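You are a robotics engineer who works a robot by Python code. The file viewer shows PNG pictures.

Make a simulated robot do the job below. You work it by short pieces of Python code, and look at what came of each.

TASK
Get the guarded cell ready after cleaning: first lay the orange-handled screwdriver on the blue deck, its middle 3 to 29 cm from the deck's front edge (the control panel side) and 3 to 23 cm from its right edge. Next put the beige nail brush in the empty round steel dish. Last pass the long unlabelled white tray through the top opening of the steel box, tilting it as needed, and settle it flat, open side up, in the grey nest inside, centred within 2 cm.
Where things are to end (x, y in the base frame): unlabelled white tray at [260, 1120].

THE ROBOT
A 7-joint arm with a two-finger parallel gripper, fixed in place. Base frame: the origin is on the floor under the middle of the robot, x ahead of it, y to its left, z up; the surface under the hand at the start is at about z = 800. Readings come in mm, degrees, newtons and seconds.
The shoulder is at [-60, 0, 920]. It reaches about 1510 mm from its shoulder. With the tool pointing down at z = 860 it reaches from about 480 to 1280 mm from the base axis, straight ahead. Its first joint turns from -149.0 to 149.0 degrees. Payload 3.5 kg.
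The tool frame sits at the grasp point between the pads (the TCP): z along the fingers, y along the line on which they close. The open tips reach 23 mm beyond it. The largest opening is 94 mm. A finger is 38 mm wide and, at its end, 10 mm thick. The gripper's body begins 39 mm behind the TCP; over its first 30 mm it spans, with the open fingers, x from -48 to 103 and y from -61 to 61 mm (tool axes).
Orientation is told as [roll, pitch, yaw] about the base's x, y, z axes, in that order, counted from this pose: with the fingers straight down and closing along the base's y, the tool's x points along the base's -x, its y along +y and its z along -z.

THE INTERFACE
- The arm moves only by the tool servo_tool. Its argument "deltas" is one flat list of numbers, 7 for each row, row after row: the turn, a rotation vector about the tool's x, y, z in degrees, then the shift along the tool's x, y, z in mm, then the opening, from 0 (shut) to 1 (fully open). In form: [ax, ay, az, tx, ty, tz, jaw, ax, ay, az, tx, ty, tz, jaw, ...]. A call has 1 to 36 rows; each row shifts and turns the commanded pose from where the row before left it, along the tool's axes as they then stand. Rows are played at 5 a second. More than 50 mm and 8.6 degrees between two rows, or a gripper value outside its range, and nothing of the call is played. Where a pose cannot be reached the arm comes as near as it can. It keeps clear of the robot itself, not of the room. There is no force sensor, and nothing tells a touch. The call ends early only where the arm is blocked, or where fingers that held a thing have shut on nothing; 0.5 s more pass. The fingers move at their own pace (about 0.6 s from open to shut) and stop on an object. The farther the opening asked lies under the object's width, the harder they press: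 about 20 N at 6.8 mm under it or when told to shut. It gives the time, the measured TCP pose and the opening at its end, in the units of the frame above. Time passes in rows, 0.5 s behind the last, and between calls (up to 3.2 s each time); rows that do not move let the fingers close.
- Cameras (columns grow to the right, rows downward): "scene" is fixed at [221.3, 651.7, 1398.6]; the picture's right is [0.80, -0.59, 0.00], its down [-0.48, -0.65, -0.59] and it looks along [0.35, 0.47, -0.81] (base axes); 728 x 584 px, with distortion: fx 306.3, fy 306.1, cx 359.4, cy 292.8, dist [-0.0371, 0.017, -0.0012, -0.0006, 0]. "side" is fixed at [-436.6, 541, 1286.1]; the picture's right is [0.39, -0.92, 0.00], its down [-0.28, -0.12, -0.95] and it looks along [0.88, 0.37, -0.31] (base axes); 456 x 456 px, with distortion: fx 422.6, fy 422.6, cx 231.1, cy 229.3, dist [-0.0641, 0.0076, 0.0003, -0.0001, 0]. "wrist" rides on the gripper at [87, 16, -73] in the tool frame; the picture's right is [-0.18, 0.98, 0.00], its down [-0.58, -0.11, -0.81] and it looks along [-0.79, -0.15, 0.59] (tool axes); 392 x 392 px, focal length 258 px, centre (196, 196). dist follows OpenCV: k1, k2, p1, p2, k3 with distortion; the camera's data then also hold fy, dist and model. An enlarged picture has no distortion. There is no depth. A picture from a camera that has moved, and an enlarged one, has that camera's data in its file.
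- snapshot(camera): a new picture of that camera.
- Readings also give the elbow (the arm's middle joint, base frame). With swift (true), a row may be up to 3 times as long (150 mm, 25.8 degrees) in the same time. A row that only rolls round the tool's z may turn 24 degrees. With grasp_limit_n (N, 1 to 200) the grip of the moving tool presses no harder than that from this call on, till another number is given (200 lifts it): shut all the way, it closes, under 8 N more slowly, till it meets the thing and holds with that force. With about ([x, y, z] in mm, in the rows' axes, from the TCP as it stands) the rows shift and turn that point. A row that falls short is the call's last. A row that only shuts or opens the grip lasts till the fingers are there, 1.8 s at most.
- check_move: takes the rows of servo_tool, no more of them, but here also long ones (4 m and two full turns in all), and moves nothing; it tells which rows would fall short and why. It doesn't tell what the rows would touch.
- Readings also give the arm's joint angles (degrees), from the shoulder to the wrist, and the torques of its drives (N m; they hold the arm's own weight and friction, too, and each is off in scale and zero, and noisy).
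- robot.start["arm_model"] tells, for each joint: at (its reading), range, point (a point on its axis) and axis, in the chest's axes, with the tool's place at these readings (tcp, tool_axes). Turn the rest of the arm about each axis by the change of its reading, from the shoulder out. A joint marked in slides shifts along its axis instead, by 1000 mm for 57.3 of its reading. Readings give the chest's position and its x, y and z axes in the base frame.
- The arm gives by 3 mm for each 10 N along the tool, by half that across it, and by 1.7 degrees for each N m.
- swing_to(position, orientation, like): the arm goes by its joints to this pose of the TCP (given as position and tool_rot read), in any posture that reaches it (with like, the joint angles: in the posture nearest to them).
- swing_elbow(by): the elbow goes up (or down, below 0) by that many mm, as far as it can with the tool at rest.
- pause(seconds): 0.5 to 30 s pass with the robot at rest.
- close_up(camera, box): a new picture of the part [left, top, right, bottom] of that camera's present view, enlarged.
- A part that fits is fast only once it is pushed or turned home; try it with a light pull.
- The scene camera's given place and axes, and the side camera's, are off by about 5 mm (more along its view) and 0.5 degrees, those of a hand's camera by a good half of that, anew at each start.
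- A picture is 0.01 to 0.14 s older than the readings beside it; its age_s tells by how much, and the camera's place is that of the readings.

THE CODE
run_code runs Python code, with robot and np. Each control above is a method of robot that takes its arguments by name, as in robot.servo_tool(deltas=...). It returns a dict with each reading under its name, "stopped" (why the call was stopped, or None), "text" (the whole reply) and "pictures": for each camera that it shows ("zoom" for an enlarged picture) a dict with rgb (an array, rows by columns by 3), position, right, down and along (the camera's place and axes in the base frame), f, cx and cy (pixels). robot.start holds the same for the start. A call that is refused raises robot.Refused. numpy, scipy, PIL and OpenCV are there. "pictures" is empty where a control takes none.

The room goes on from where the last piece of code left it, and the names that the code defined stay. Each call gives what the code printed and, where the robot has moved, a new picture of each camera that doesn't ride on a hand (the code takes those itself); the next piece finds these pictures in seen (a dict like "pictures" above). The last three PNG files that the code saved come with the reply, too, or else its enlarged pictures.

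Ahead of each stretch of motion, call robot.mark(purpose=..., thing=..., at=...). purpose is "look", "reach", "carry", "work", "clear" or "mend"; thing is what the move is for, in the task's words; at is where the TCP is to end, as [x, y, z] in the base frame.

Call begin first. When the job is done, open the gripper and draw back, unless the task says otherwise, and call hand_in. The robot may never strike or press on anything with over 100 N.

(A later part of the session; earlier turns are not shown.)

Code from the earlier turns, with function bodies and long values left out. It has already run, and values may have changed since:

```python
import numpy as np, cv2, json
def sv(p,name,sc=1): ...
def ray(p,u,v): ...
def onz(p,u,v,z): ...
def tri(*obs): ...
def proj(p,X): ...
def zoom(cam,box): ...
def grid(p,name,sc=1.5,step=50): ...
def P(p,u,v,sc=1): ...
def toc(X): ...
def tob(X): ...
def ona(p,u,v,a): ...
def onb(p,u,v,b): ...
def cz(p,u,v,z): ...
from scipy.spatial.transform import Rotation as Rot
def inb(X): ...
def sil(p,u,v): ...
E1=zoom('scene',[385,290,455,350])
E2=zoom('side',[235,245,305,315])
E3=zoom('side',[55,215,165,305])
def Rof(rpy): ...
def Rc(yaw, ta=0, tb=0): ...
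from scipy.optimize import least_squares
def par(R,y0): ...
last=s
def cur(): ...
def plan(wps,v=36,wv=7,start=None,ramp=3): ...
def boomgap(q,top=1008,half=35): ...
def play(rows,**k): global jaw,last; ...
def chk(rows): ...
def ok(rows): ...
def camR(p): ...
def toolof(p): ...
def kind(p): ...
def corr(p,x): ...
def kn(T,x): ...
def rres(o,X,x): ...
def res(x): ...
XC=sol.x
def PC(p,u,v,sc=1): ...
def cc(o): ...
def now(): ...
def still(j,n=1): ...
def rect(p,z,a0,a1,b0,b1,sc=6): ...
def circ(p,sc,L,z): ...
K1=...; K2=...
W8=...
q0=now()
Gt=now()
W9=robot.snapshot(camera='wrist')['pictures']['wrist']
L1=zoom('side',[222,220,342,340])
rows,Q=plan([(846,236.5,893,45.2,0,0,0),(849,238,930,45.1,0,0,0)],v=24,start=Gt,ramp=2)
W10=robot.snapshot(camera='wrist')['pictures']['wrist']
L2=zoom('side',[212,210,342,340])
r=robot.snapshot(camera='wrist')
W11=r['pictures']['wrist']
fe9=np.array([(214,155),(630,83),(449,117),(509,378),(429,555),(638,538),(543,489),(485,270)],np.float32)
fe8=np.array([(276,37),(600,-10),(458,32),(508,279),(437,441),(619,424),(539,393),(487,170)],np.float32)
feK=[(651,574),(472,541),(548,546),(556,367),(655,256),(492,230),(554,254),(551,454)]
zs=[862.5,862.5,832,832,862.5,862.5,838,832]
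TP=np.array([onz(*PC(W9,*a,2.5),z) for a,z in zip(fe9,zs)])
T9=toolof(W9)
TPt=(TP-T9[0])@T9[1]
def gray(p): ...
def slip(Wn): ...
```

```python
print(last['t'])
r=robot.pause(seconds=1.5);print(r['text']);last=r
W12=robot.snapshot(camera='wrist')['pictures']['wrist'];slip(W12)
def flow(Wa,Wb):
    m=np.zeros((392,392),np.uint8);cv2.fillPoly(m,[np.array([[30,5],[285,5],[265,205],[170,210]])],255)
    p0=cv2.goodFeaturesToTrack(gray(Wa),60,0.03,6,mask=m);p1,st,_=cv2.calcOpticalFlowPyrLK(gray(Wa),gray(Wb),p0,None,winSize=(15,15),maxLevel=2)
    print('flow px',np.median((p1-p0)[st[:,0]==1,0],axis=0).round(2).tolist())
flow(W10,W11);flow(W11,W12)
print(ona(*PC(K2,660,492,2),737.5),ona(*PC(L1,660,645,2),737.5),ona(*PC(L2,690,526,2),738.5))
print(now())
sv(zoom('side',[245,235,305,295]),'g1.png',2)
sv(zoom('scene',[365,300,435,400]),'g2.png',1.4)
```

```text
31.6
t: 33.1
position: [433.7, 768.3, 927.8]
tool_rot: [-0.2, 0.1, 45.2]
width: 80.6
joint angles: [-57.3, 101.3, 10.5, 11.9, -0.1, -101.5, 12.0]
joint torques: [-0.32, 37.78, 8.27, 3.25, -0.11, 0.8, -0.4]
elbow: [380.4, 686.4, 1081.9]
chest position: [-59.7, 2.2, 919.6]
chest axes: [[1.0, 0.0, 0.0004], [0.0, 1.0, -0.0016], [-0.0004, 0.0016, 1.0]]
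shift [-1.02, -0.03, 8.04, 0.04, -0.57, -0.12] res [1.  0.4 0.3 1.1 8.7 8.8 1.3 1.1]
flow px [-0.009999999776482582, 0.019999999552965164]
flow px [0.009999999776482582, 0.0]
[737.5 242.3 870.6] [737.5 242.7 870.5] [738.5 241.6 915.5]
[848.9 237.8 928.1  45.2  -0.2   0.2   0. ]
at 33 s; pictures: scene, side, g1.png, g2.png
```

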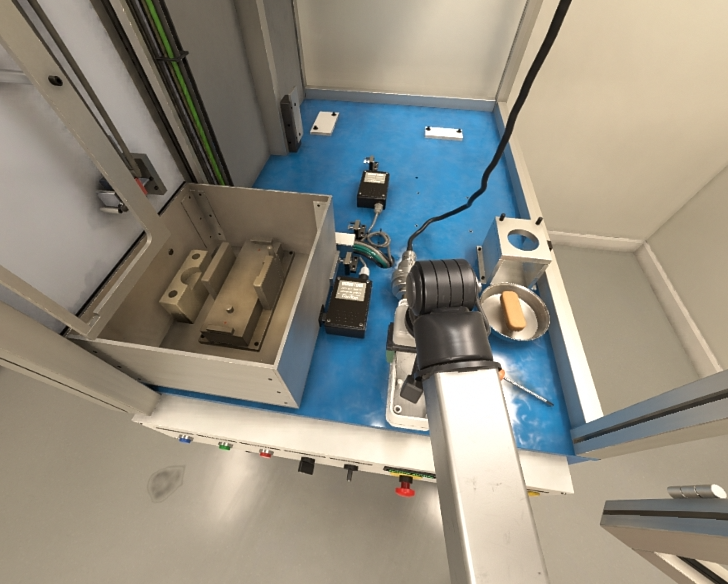

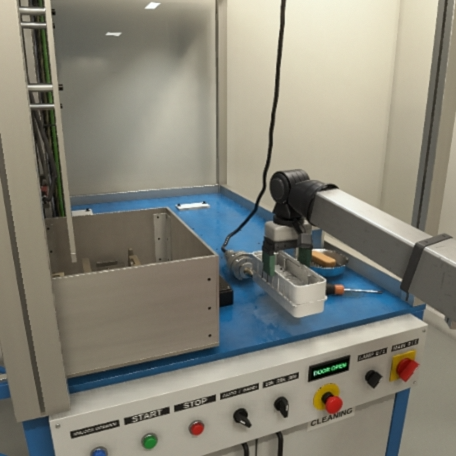

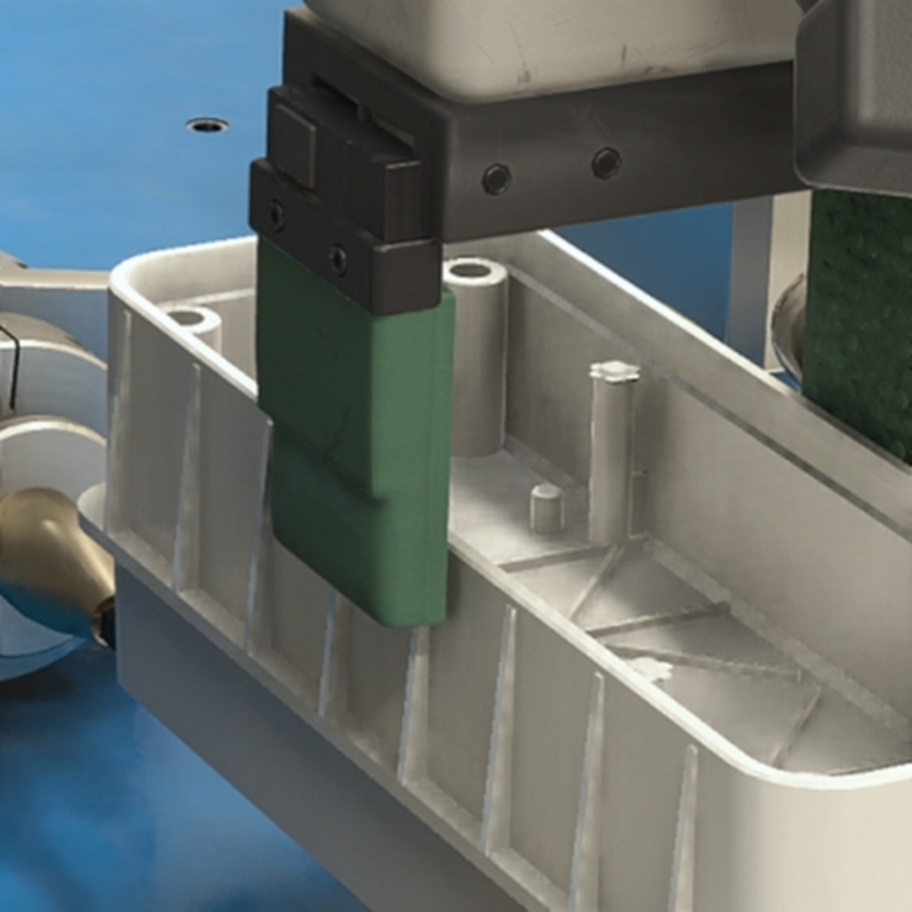

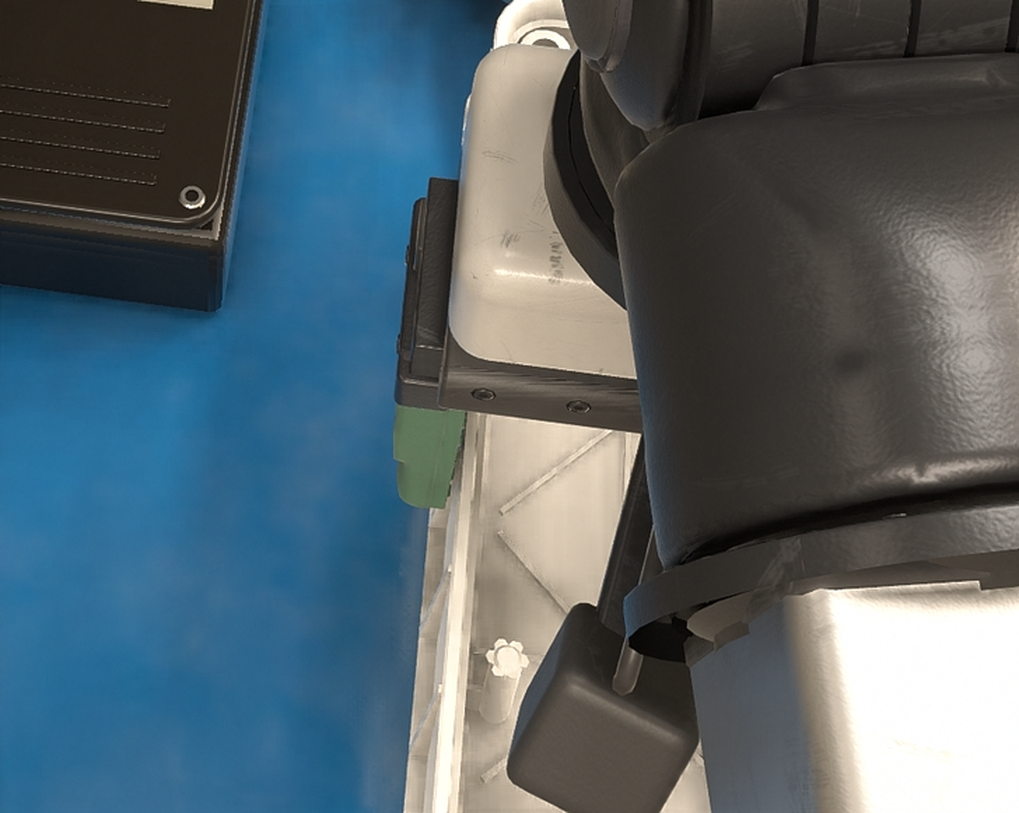

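```python
q0=now()
rows,Q=plan([(858,243,978,45.1,0,0,0)],v=16,start=q0,ramp=3);print(Q)
play(rows)
W13=robot.snapshot(camera='wrist')['pictures']['wrist'];slip(W13);flow(W12,W13)
```

```text
[[848.9 237.8 928.1  45.2  -0.2   0.2   0. ]
 [849.5 238.1 931.3  45.1  -0.2   0.2   0. ]
 [850.6 238.8 937.5  45.1  -0.2   0.1   0. ]
 [852.3 239.8 946.8  45.1  -0.1   0.1   0. ]
 [854.6 241.1 959.3  45.1  -0.1   0.1   0. ]
 [856.3 242.  968.7  45.1  -0.    0.    0. ]
 [857.4 242.7 974.9  45.1  -0.    0.    0. ]
 [858.  243.  978.   45.1   0.    0.    0. ]]
stopped None cell [859.1 241.1 977.4  44.7  -0.2  -0.2   0. ] w 80.6 q [-57.4, 104.1, 11.0, 12.5, -0.1, -103.9, 12.7] tq [-0.65, 38.5, 9.83, 5.45, -0.08, 0.76, -0.48]
shift [0.81, -0.18, 5.43, -0.91, 0.57, -0.33] res [ 6.8  0.5 10.7  0.6  5.6  7.7  1.   0.4]
flow px [0.009999999776482582, -0.0]
at 35 s; pictures: scene, side
```

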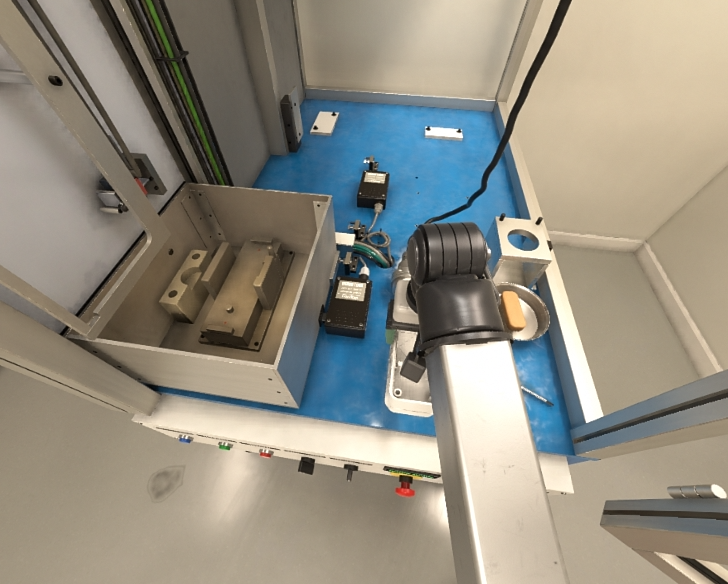

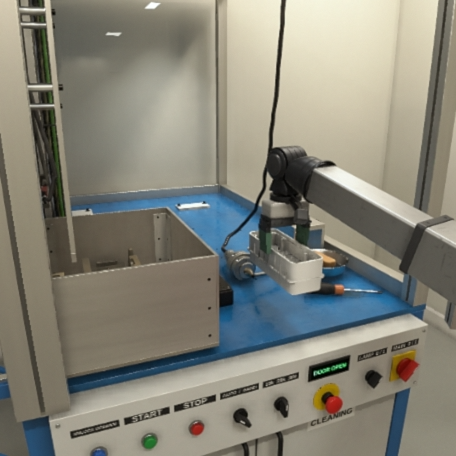

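```python
q0=now()
rows,Q=plan([(882,266,1052,45,0,0,0),(925,345,1115,45,0,0,0),(972,545,1115,45,0,0,0),(979,604,1080,45,0,0,0),(979,610.5,1028,45,0,0,0)],v=26,start=q0,ramp=5)
print(len(rows),min(boomgap(q) for q in Q))
if ok(rows):
    play(rows)
    print(now())
    W14=robot.snapshot(camera='wrist')['pictures']['wrist'];flow(W13,W14);sv(W14,'w14.png',2.5)
    M1=zoom('side',[45,160,195,310]);sv(M1,'g1.png',2)
    M2=zoom('scene',[150,190,330,380]);sv(M2,'g2.png',1.5)
```

```text
26 86.06281379251692
would fall short: row 9 (row 9: the arm would meet the robot's body; short by 6.0 mm and 0.0 degrees; another posture of the arm reaches the last pose)
at 35 s; pictures: scene, side
```

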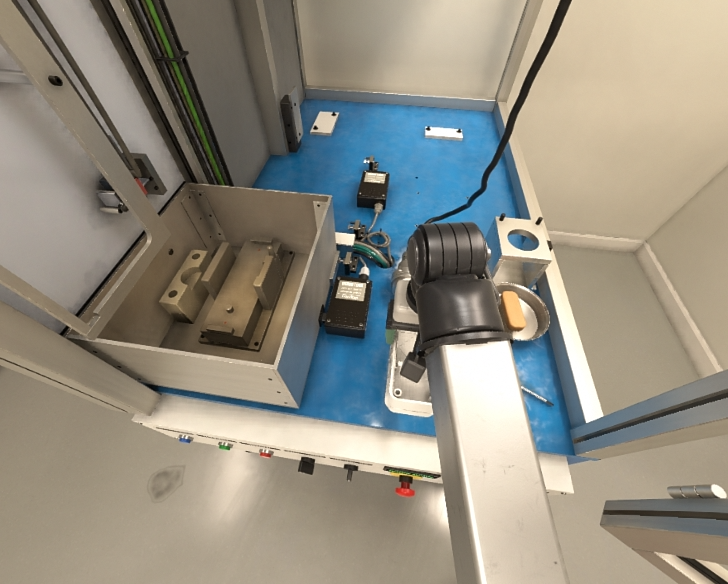

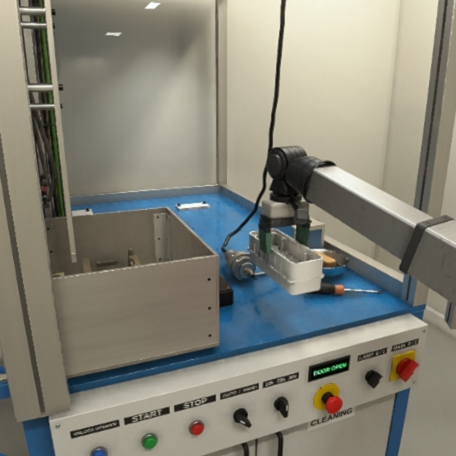

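```python
rows,Q=plan([(892,268,1052,45,0,-1.5,0),(945,350,1116,45,0,-2.5,0),(976,545,1115,45,0,-1,0),(979,604,1080,45,0,0,0),(979,610.5,1028,45,0,0,0)],v=26,start=q0,ramp=5)
print(len(rows),min(boomgap(q) for q in Q))
if ok(rows):
    play(rows)
    print(now())
    W14=robot.snapshot(camera='wrist')['pictures']['wrist'];flow(W13,W14);sv(W14,'w14.png',2.5)
    M1=zoom('side',[45,160,195,310]);sv(M1,'g1.png',2)
    M2=zoom('scene',[150,190,330,380]);sv(M2,'g2.png',1.5)
```

```text
26 86.06281379251703
every row is in reach
stopped None cell [ 977.6  610.8 1029.1   44.9    0.3    0.1    0. ] w 80.6 q [-74.0, 103.7, 18.2, 19.5, 0.4, -103.6, 29.1] tq [-0.56, 49.98, 9.13, 4.26, -0.16, 0.8, -0.36]
[ 977.4  611.1 1028.7   44.9    0.3    0.1    0. ]
flow px [-0.28999999165534973, -0.2800000011920929]
at 40 s; pictures: scene, side, w14.png, g1.png, g2.png
```

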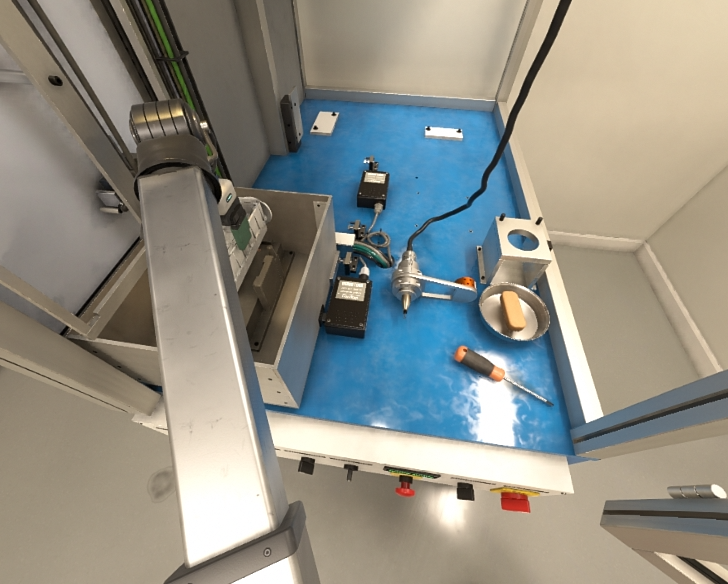

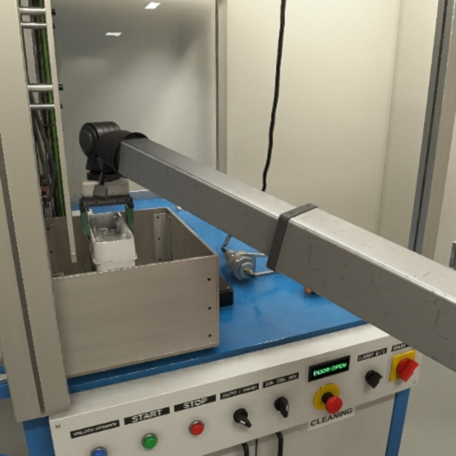

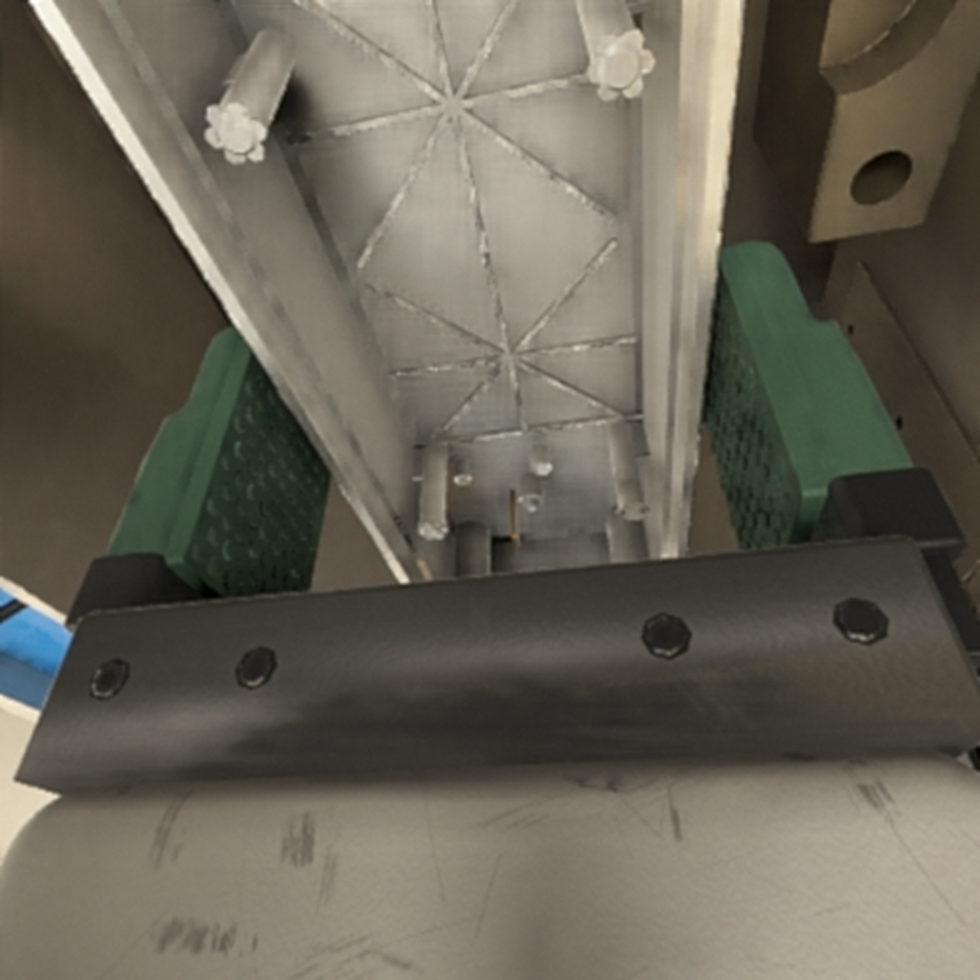

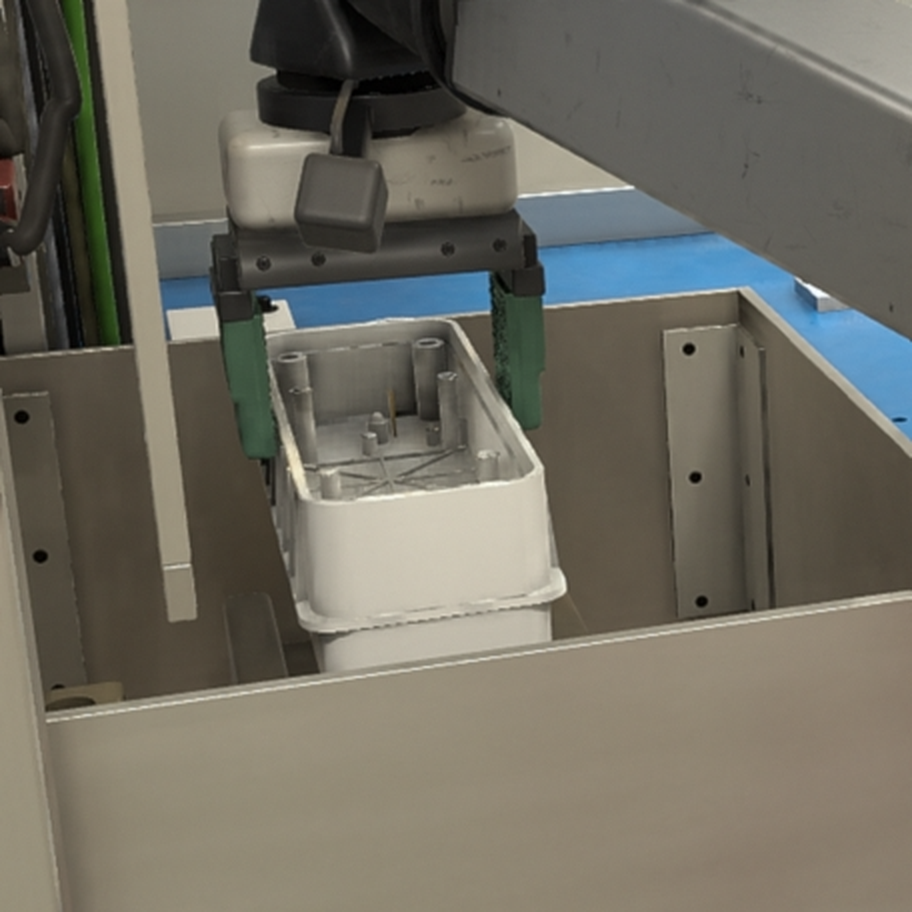

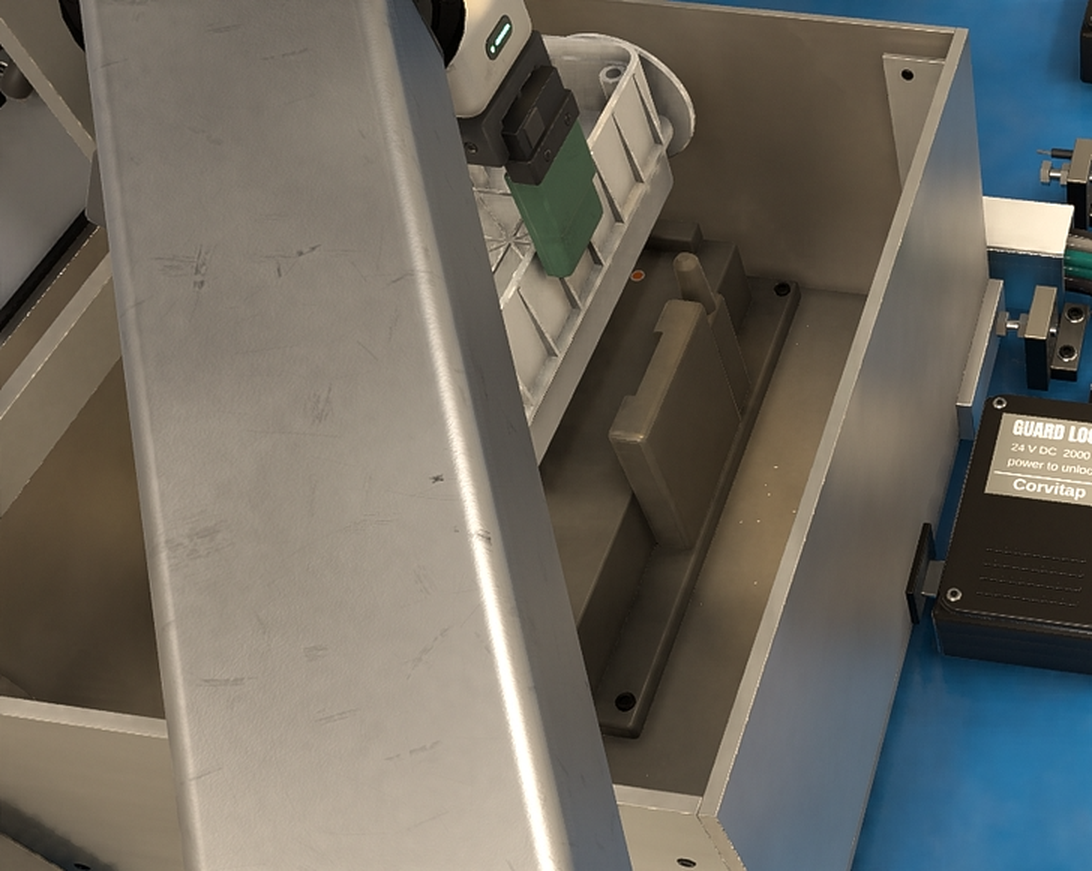

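```python
M3=zoom('side',[72,205,148,281]);sv(M3,'g1.png',2.5)
def over(p,lines,sc):
    im=cv2.resize(p['rgb'],None,fx=sc,fy=sc,interpolation=cv2.INTER_CUBIC).copy();q=corr(p,XC)
    for L,col in lines:
        uv=((proj(q,tob(L))+.5)*sc-.5)*16
        cv2.polylines(im,[uv.round().astype(np.int32)],False,col,1,cv2.LINE_AA,4)
    return im
def rr(a,b,z,ha,hb,r,yaw=0):
    o=[]
    for sa,sb,t0 in [(1,1,0),(-1,1,90),(-1,-1,180),(1,-1,270)]:
        for t in np.radians(np.linspace(t0,t0+90,8)): o.append([sa*(ha-r)+r*np.cos(t),sb*(hb-r)+r*np.sin(t),0])
    o.append(o[0]);return Rot.from_euler('z',yaw,degrees=True).apply(o)+[a,b,z]
def traylines(a,b,zb,yaw=0): return [(rr(a,b,zb+70.7,111,39,14,yaw),(255,0,0)),(rr(a,b,zb+29.7,114.5,43.7,15,yaw),(0,0,255))]
walls=[(rr(993,664,922,54,8,1),(0,255,0)),(rr(982.5,556.5,922,41,8,1),(0,255,0))]
sv(over(M3,traylines(978,611.2,945)+walls,2.5),'g2.png')
sv(over(E3,walls,2.5),'g3.png')
```

```text
at 40 s; pictures: g1.png, g2.png, g3.png
```

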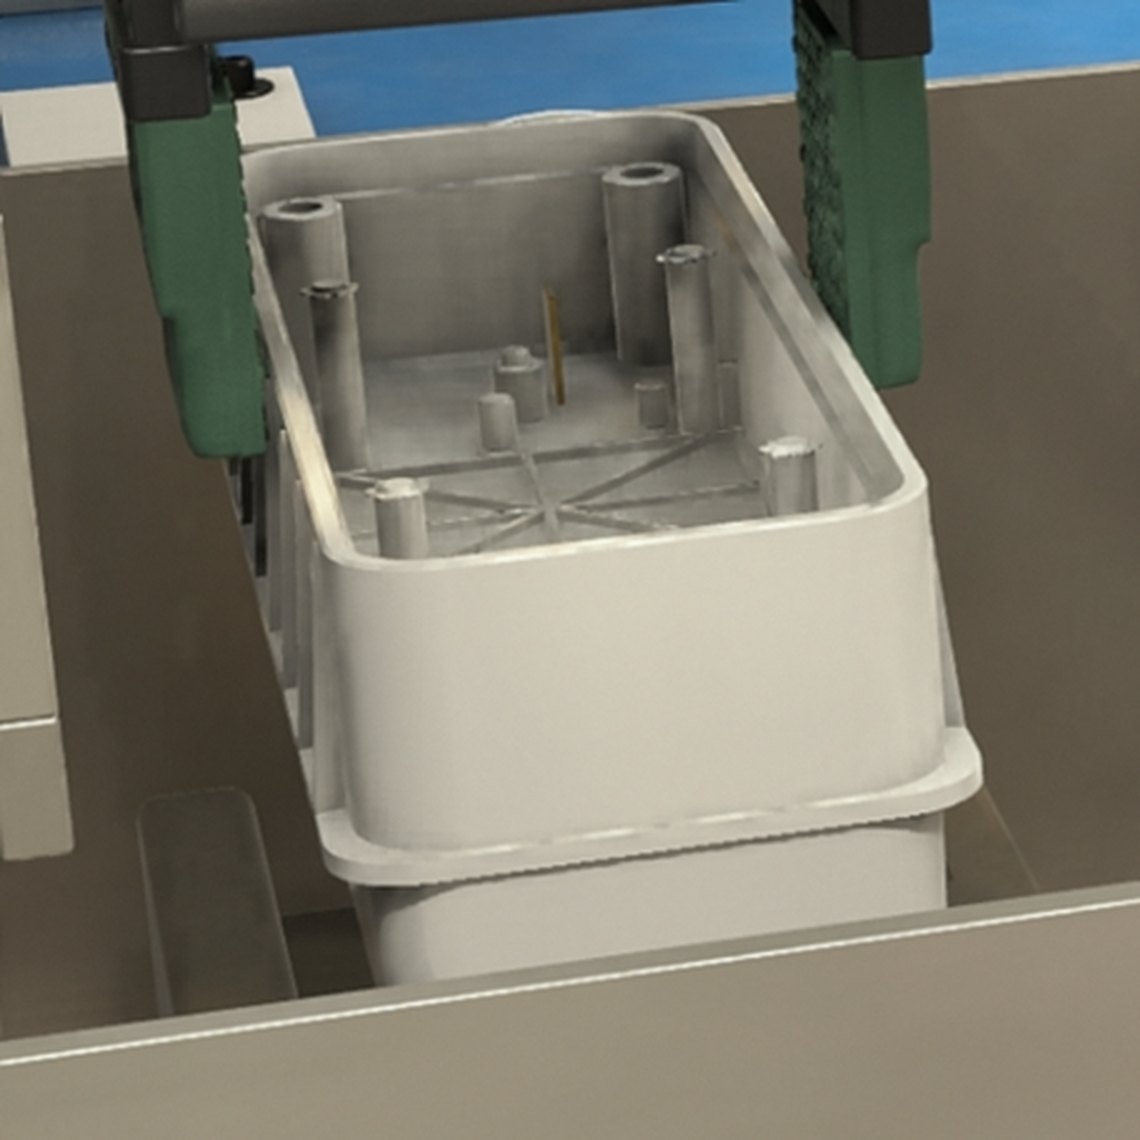

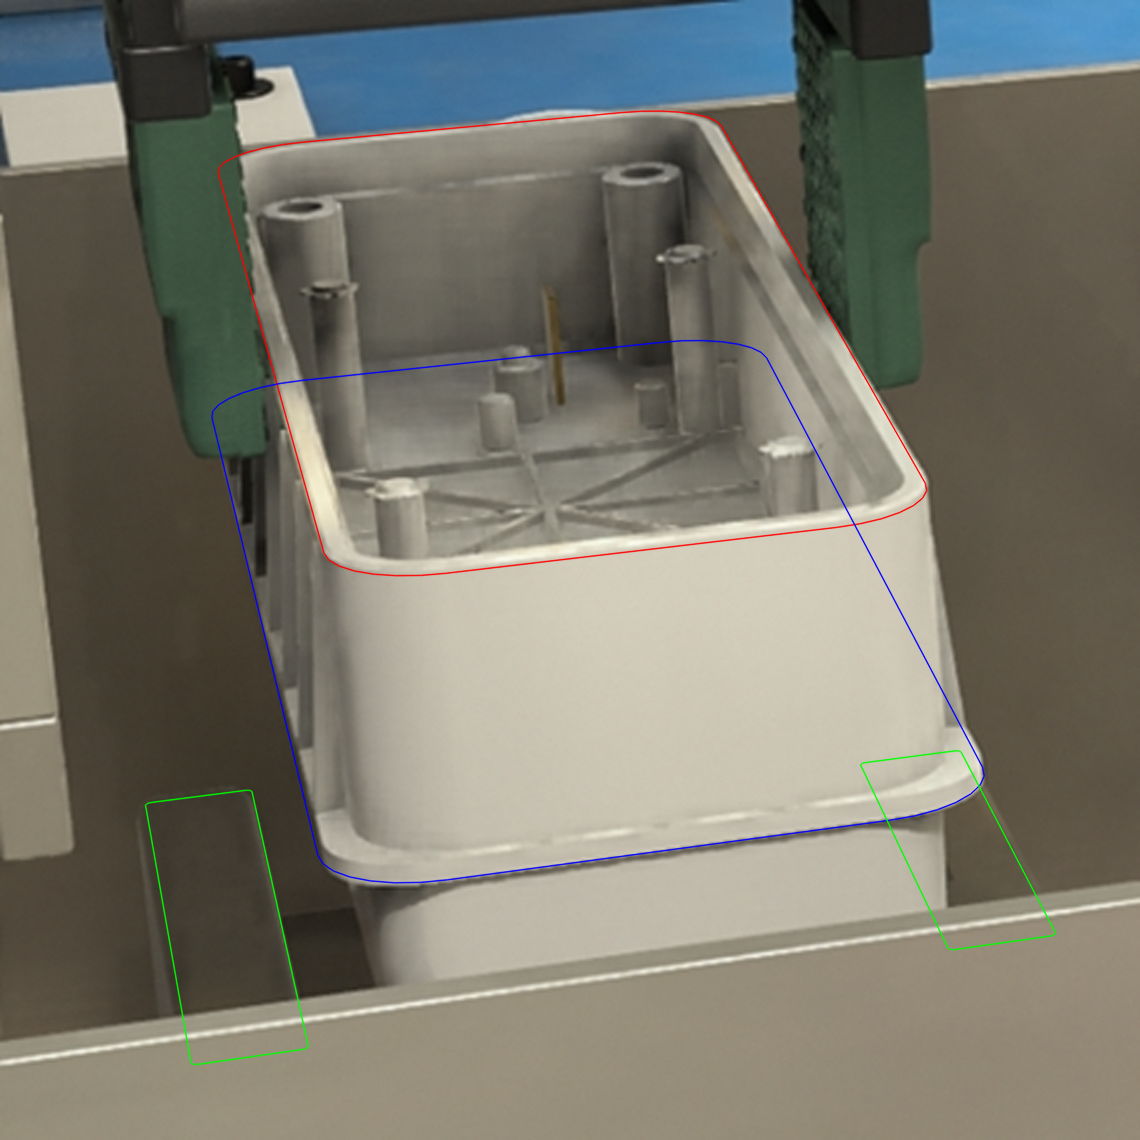

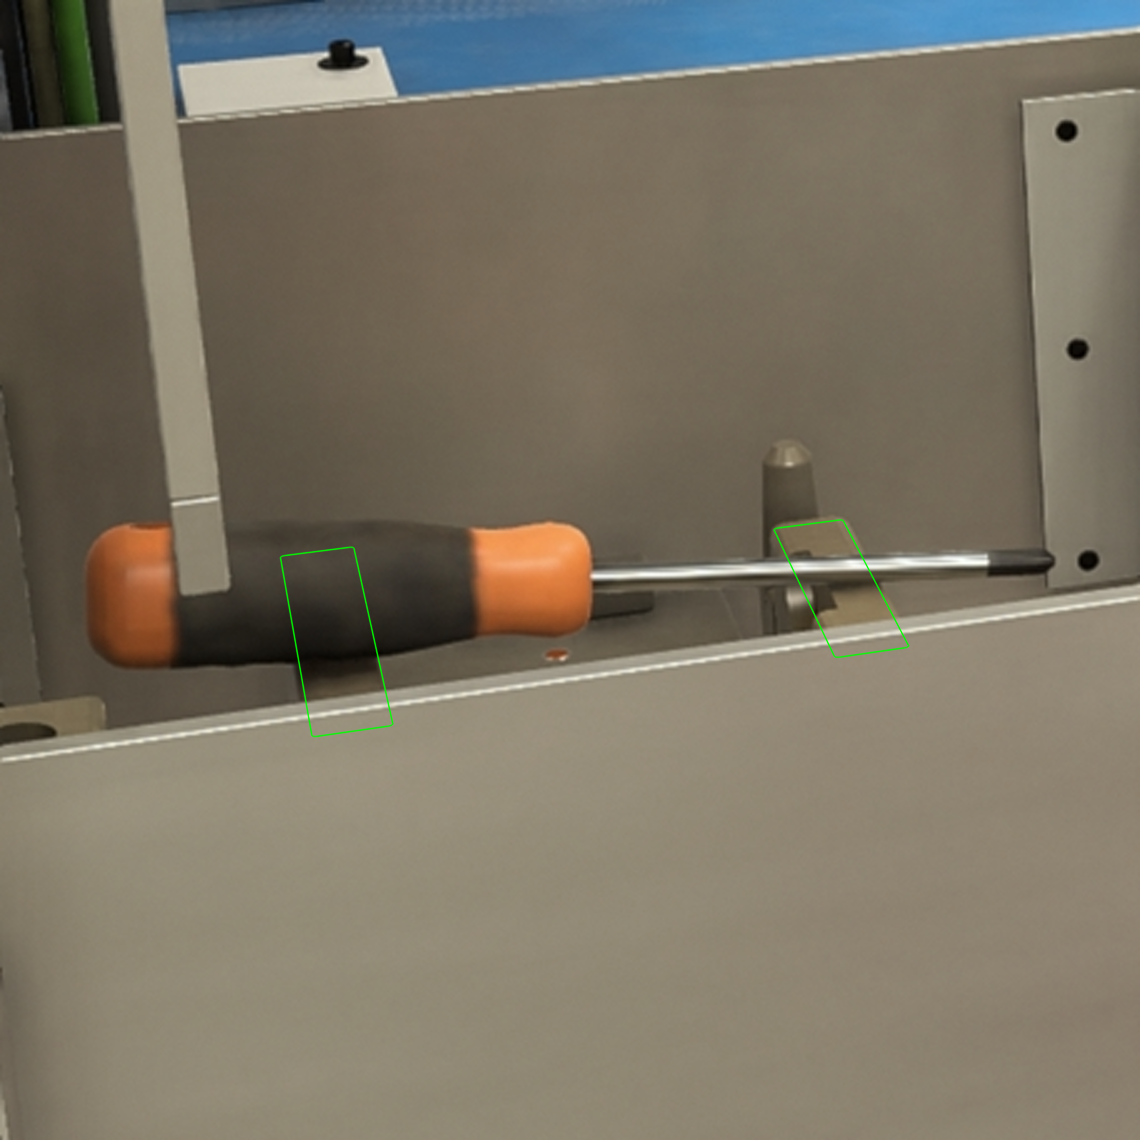

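```python
print([ona(*PC(E3,785,600,2.5),a) for a in (975,985,1000)],ona(*PC(E3,763,480,2.5),1036))
q0=now();print(q0)
tgt=q0+np.array([1.5,-0.6,-46,0,0,0,0])
rows,Q=plan([tgt],v=14,start=q0,ramp=2)
play(rows);print(now())
M4=zoom('side',[72,212,148,288]);M5=zoom('scene',[215,210,315,340])
sv(over(M4,traylines(979.5,610.6,899)+walls,2.5),'g2.png')
sv(over(M5,traylines(979.5,610.6,899)+walls,1.6),'g3.png')
```

```text
[array([975. , 569.5, 923.2]), array([985. , 568.1, 919.2]), array([1000. ,  566.1,  913.1])] [1036.   564.3  929.5]
[ 977.4  611.1 1028.7   44.9    0.3    0.1    0. ]
stopped None cell [978.8 608.8 983.4  44.9   0.3   0.1   0. ] w 80.6 q [-73.9, 101.6, 18.0, 19.3, 0.4, -101.4, 29.0] tq [-0.54, 50.96, 7.92, 3.29, -0.1, 0.81, -0.43]
[978.7 609.6 983.4  44.9   0.3   0.1   0. ]
at 42 s; pictures: scene, side, g2.png, g3.png
```

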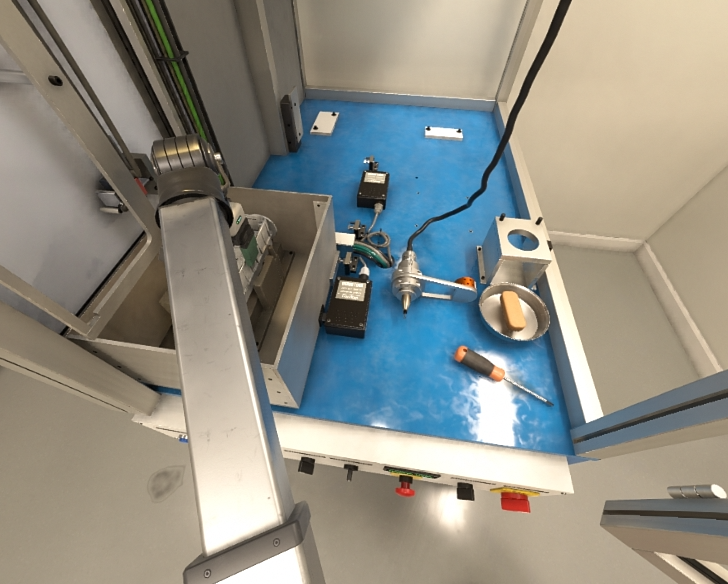

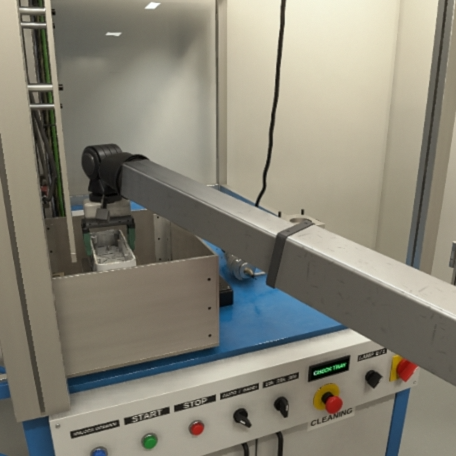

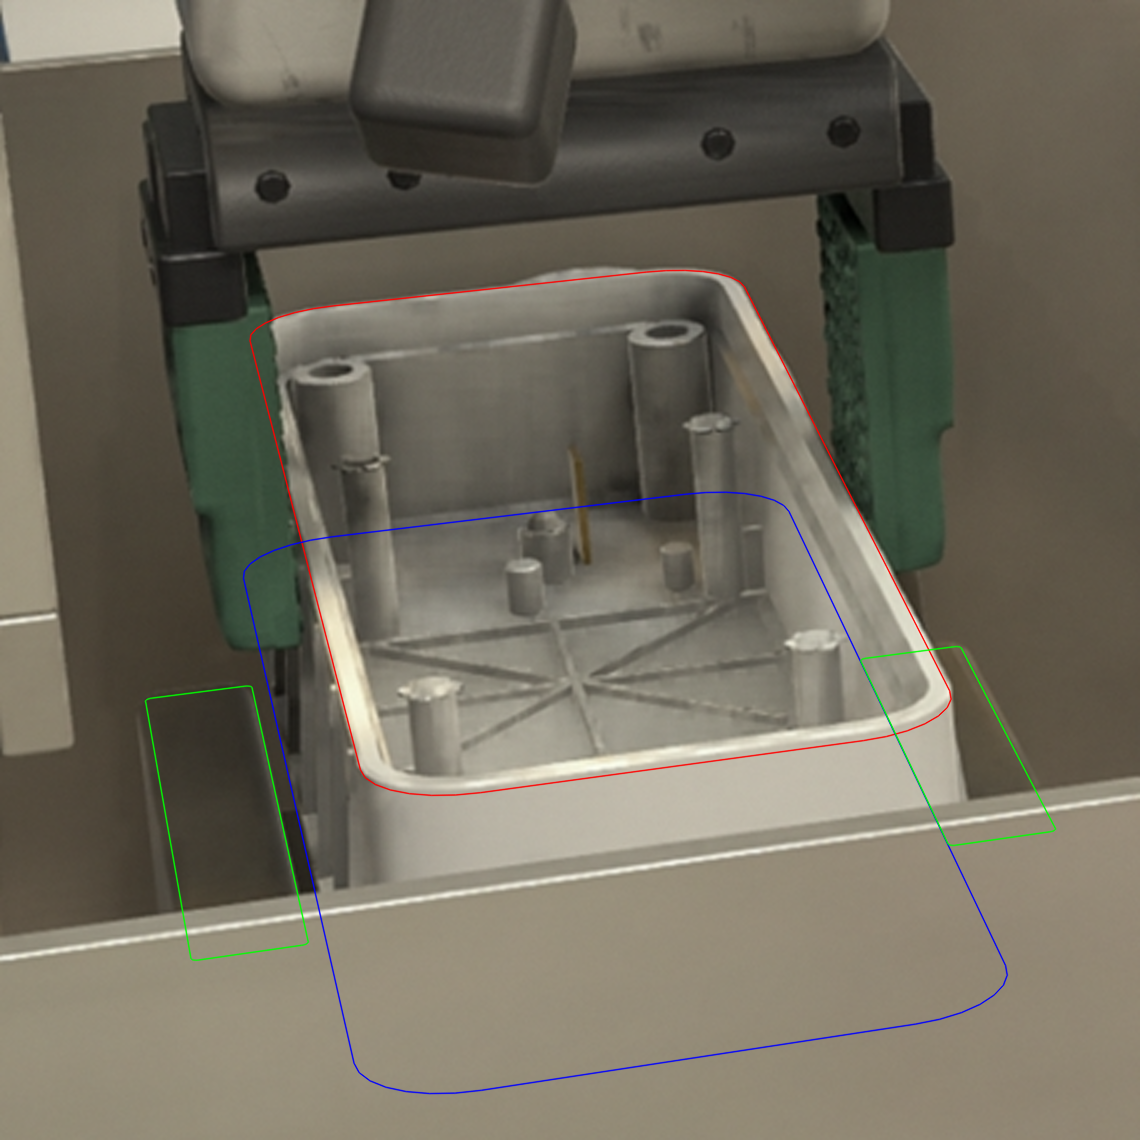

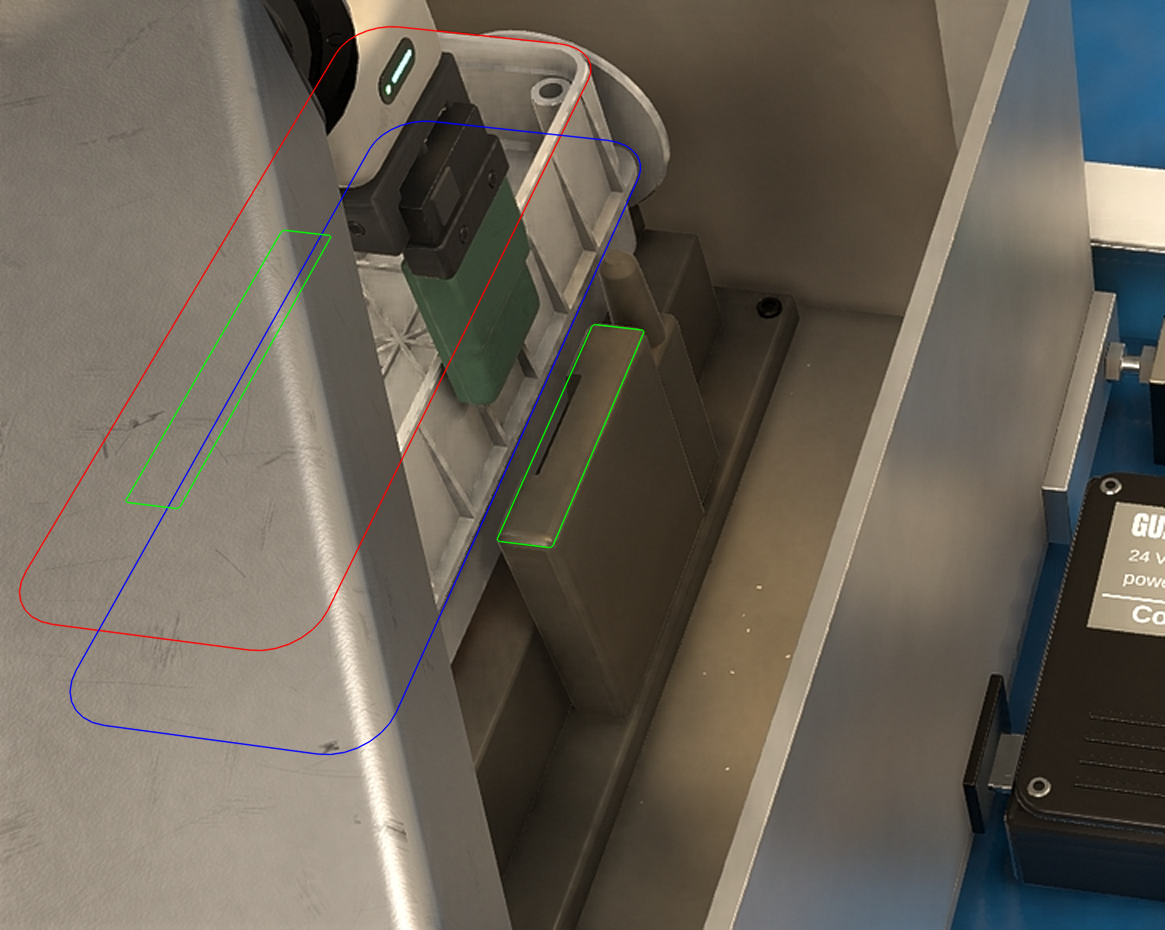

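```python
q0=now()
rows,Q=plan([q0+np.array([0,0.3,-23,0,0,0,0])],v=6,start=q0,ramp=1)
play(rows);print(now())
W15=robot.snapshot(camera='wrist')['pictures']['wrist'];flow(W14,W15)
M4=zoom('side',[72,212,148,288]);M5=zoom('scene',[215,210,315,340])
sv(over(M4,traylines(979.5,610.6,876.5)+walls,2.5),'g2.png')
sv(over(M5,traylines(979.5,610.6,876.5)+walls,1.6),'g3.png')
sv(zoom('side',[295,335,365,405]),'g1.png')
```

```text
stopped None cell [979.  610.9 966.4  44.8   0.4  -0.2   0. ] w 80.6 q [-74.0, 100.8, 17.9, 19.1, 0.4, -100.3, 29.1] tq [-0.94, 24.13, 6.86, 1.52, -0.33, 0.93, -0.41]
[978.2 611.1 966.5  44.8   0.5  -0.1   0. ]
flow px [0.4000000059604645, 3.2300000190734863]
at 43 s; pictures: scene, side, g2.png, g3.png, g1.png
```

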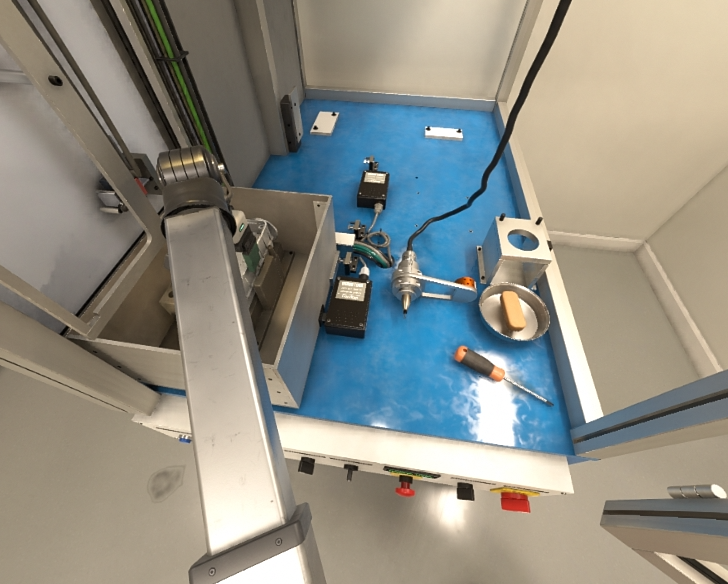

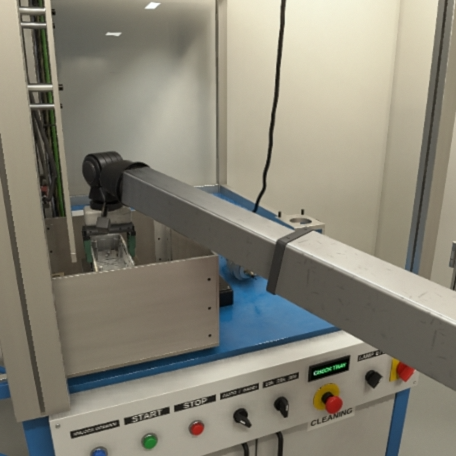

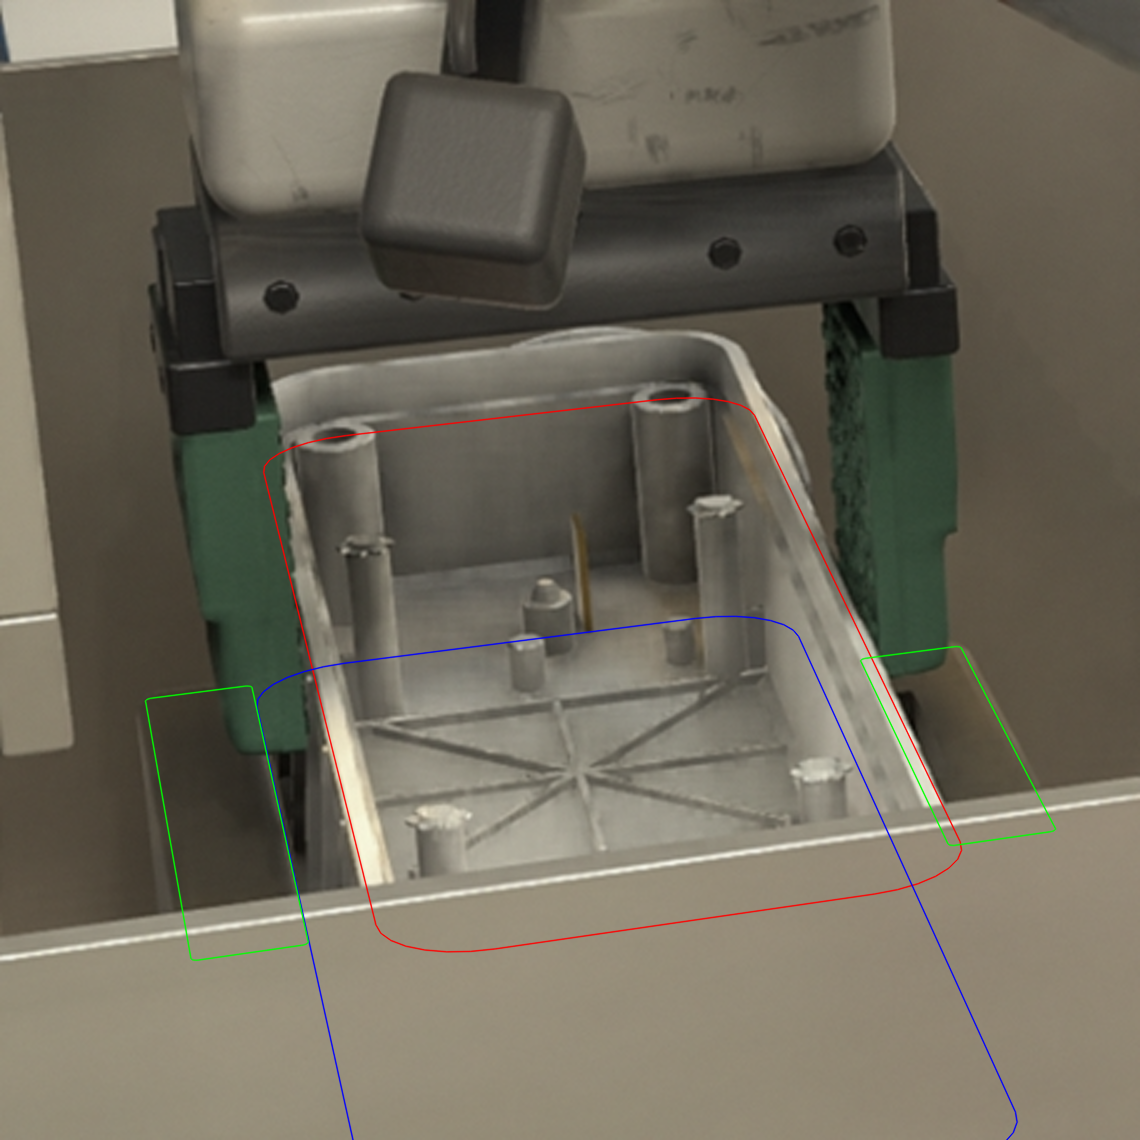

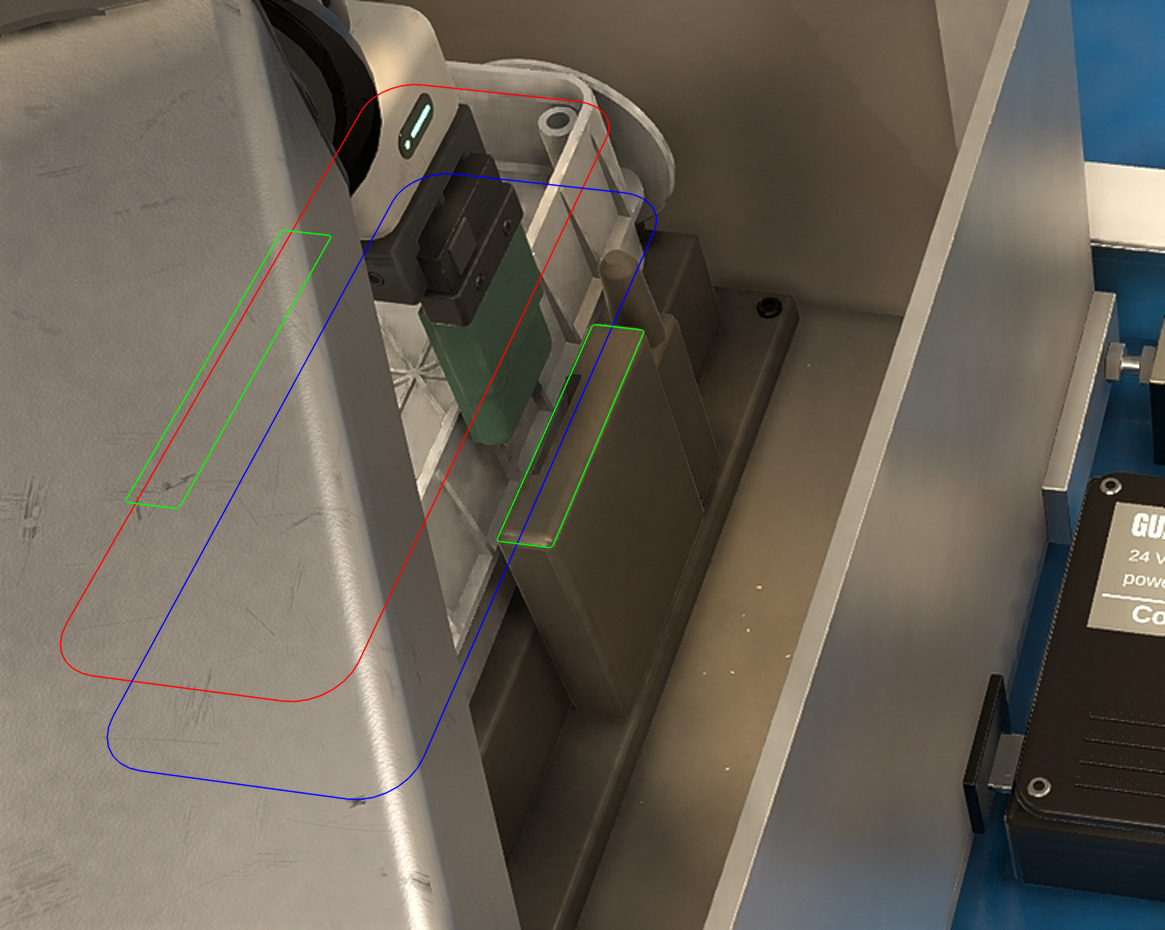

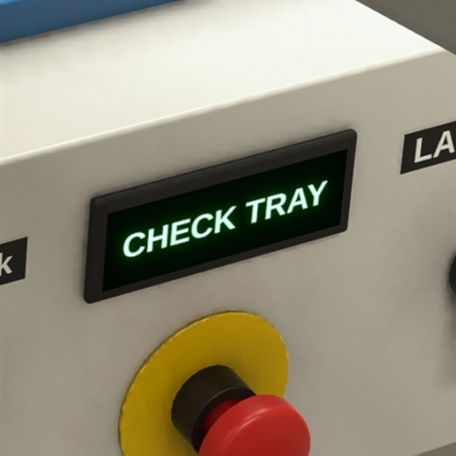

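```python
# tray pose now, from side and scene pictures
mod={'BL':[97.7,26.6,63.8],'BR':[97.7,-26.4,63.8],'sBR':[50,-26.8,63.6],'sBL':[51,26.2,63.6],'sFR':[-54,-27.2,63.3],'sFL':[-52.5,25,63]}
ob=[('BL',PC(M4,335,434,2.5)),('BR',PC(M4,669,396,2.5)),('sBR',PC(M4,716,503,2.5)),('sBL',PC(M4,366,545,2.5)),('sFR',PC(M4,820,768,2.5)),('sFL',PC(M4,439,816,2.5)),('BR',PC(M5,558,122,1.6))]
def fitpose(ob,x0):
    def f(x): return np.r_[np.concatenate([proj(o[0],tob(Rot.from_rotvec(np.radians(x[3:])).apply(mod[k])+x[:3]))[0]-o[1:] for k,o in ob]),(x-x0)*0.02]
    so=least_squares(f,x0);print(so.x,so.fun[:-6]);return so.x
xp=fitpose(ob,np.array([979,610.6,880,0,0,0.]))
# disc: circle in a plane across the tray, from earlier pictures (tray centre, bottom z)
dob=[((848.5,235.6,800),[PC(E1,u,v,1.3) for u,v in [(420,282),(480,279),(560,288),(630,315),(680,355),(702,410),(690,445)]]),
((848.5,235.6,800),[PC(E2,u,v,2) for u,v in [(410,268),(450,258),(490,258)]]),
((978,611.2,945),[PC(M2,u,v,1.5) for u,v in [(590,33),(640,48),(680,85),(695,125),(680,153)]]),
((979.5,610.4,899.4),[PC(M3,u,v,2.5) for u,v in []]),
((978,611.2,945),[PC(M3,u,v,2.5) for u,v in [(510,119),(560,110),(595,112)]])]
def f(x):
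    out=[]
    for c,L in dob:
        for o in L:
            X=ona(*o,c[0]+x[0])-c;out.append(np.hypot(X[1]-x[1],X[2]-x[2])-x[3])
    return out
so=least_squares(f,[120,-13,35,33]);print('disc',so.x,so.fun)
sv(zoom('scene',[245,210,295,260]),'g1.png',1.6)
sv(W15,'w15.png',2)
```

```text
[980.7 611.7 883.9  -0.1  -2.9  -0.3] [ 0.4  0.5  0.7  0.3 -0.9 -0.1 -0.4 -0.9 -0.7 -0.1  1.   0.3 -0.2  0. ]
disc [113.8 -13.   34.4  37. ] [-0.1  0.3  0.9  0.4 -0.1  0.2  0.8 -0.2  0.   0.3 -0.1 -0.  -1.2 -0.4
  0.1 -0.6 -0.1 -0.2]
at 43 s; pictures: g1.png, w15.png
```

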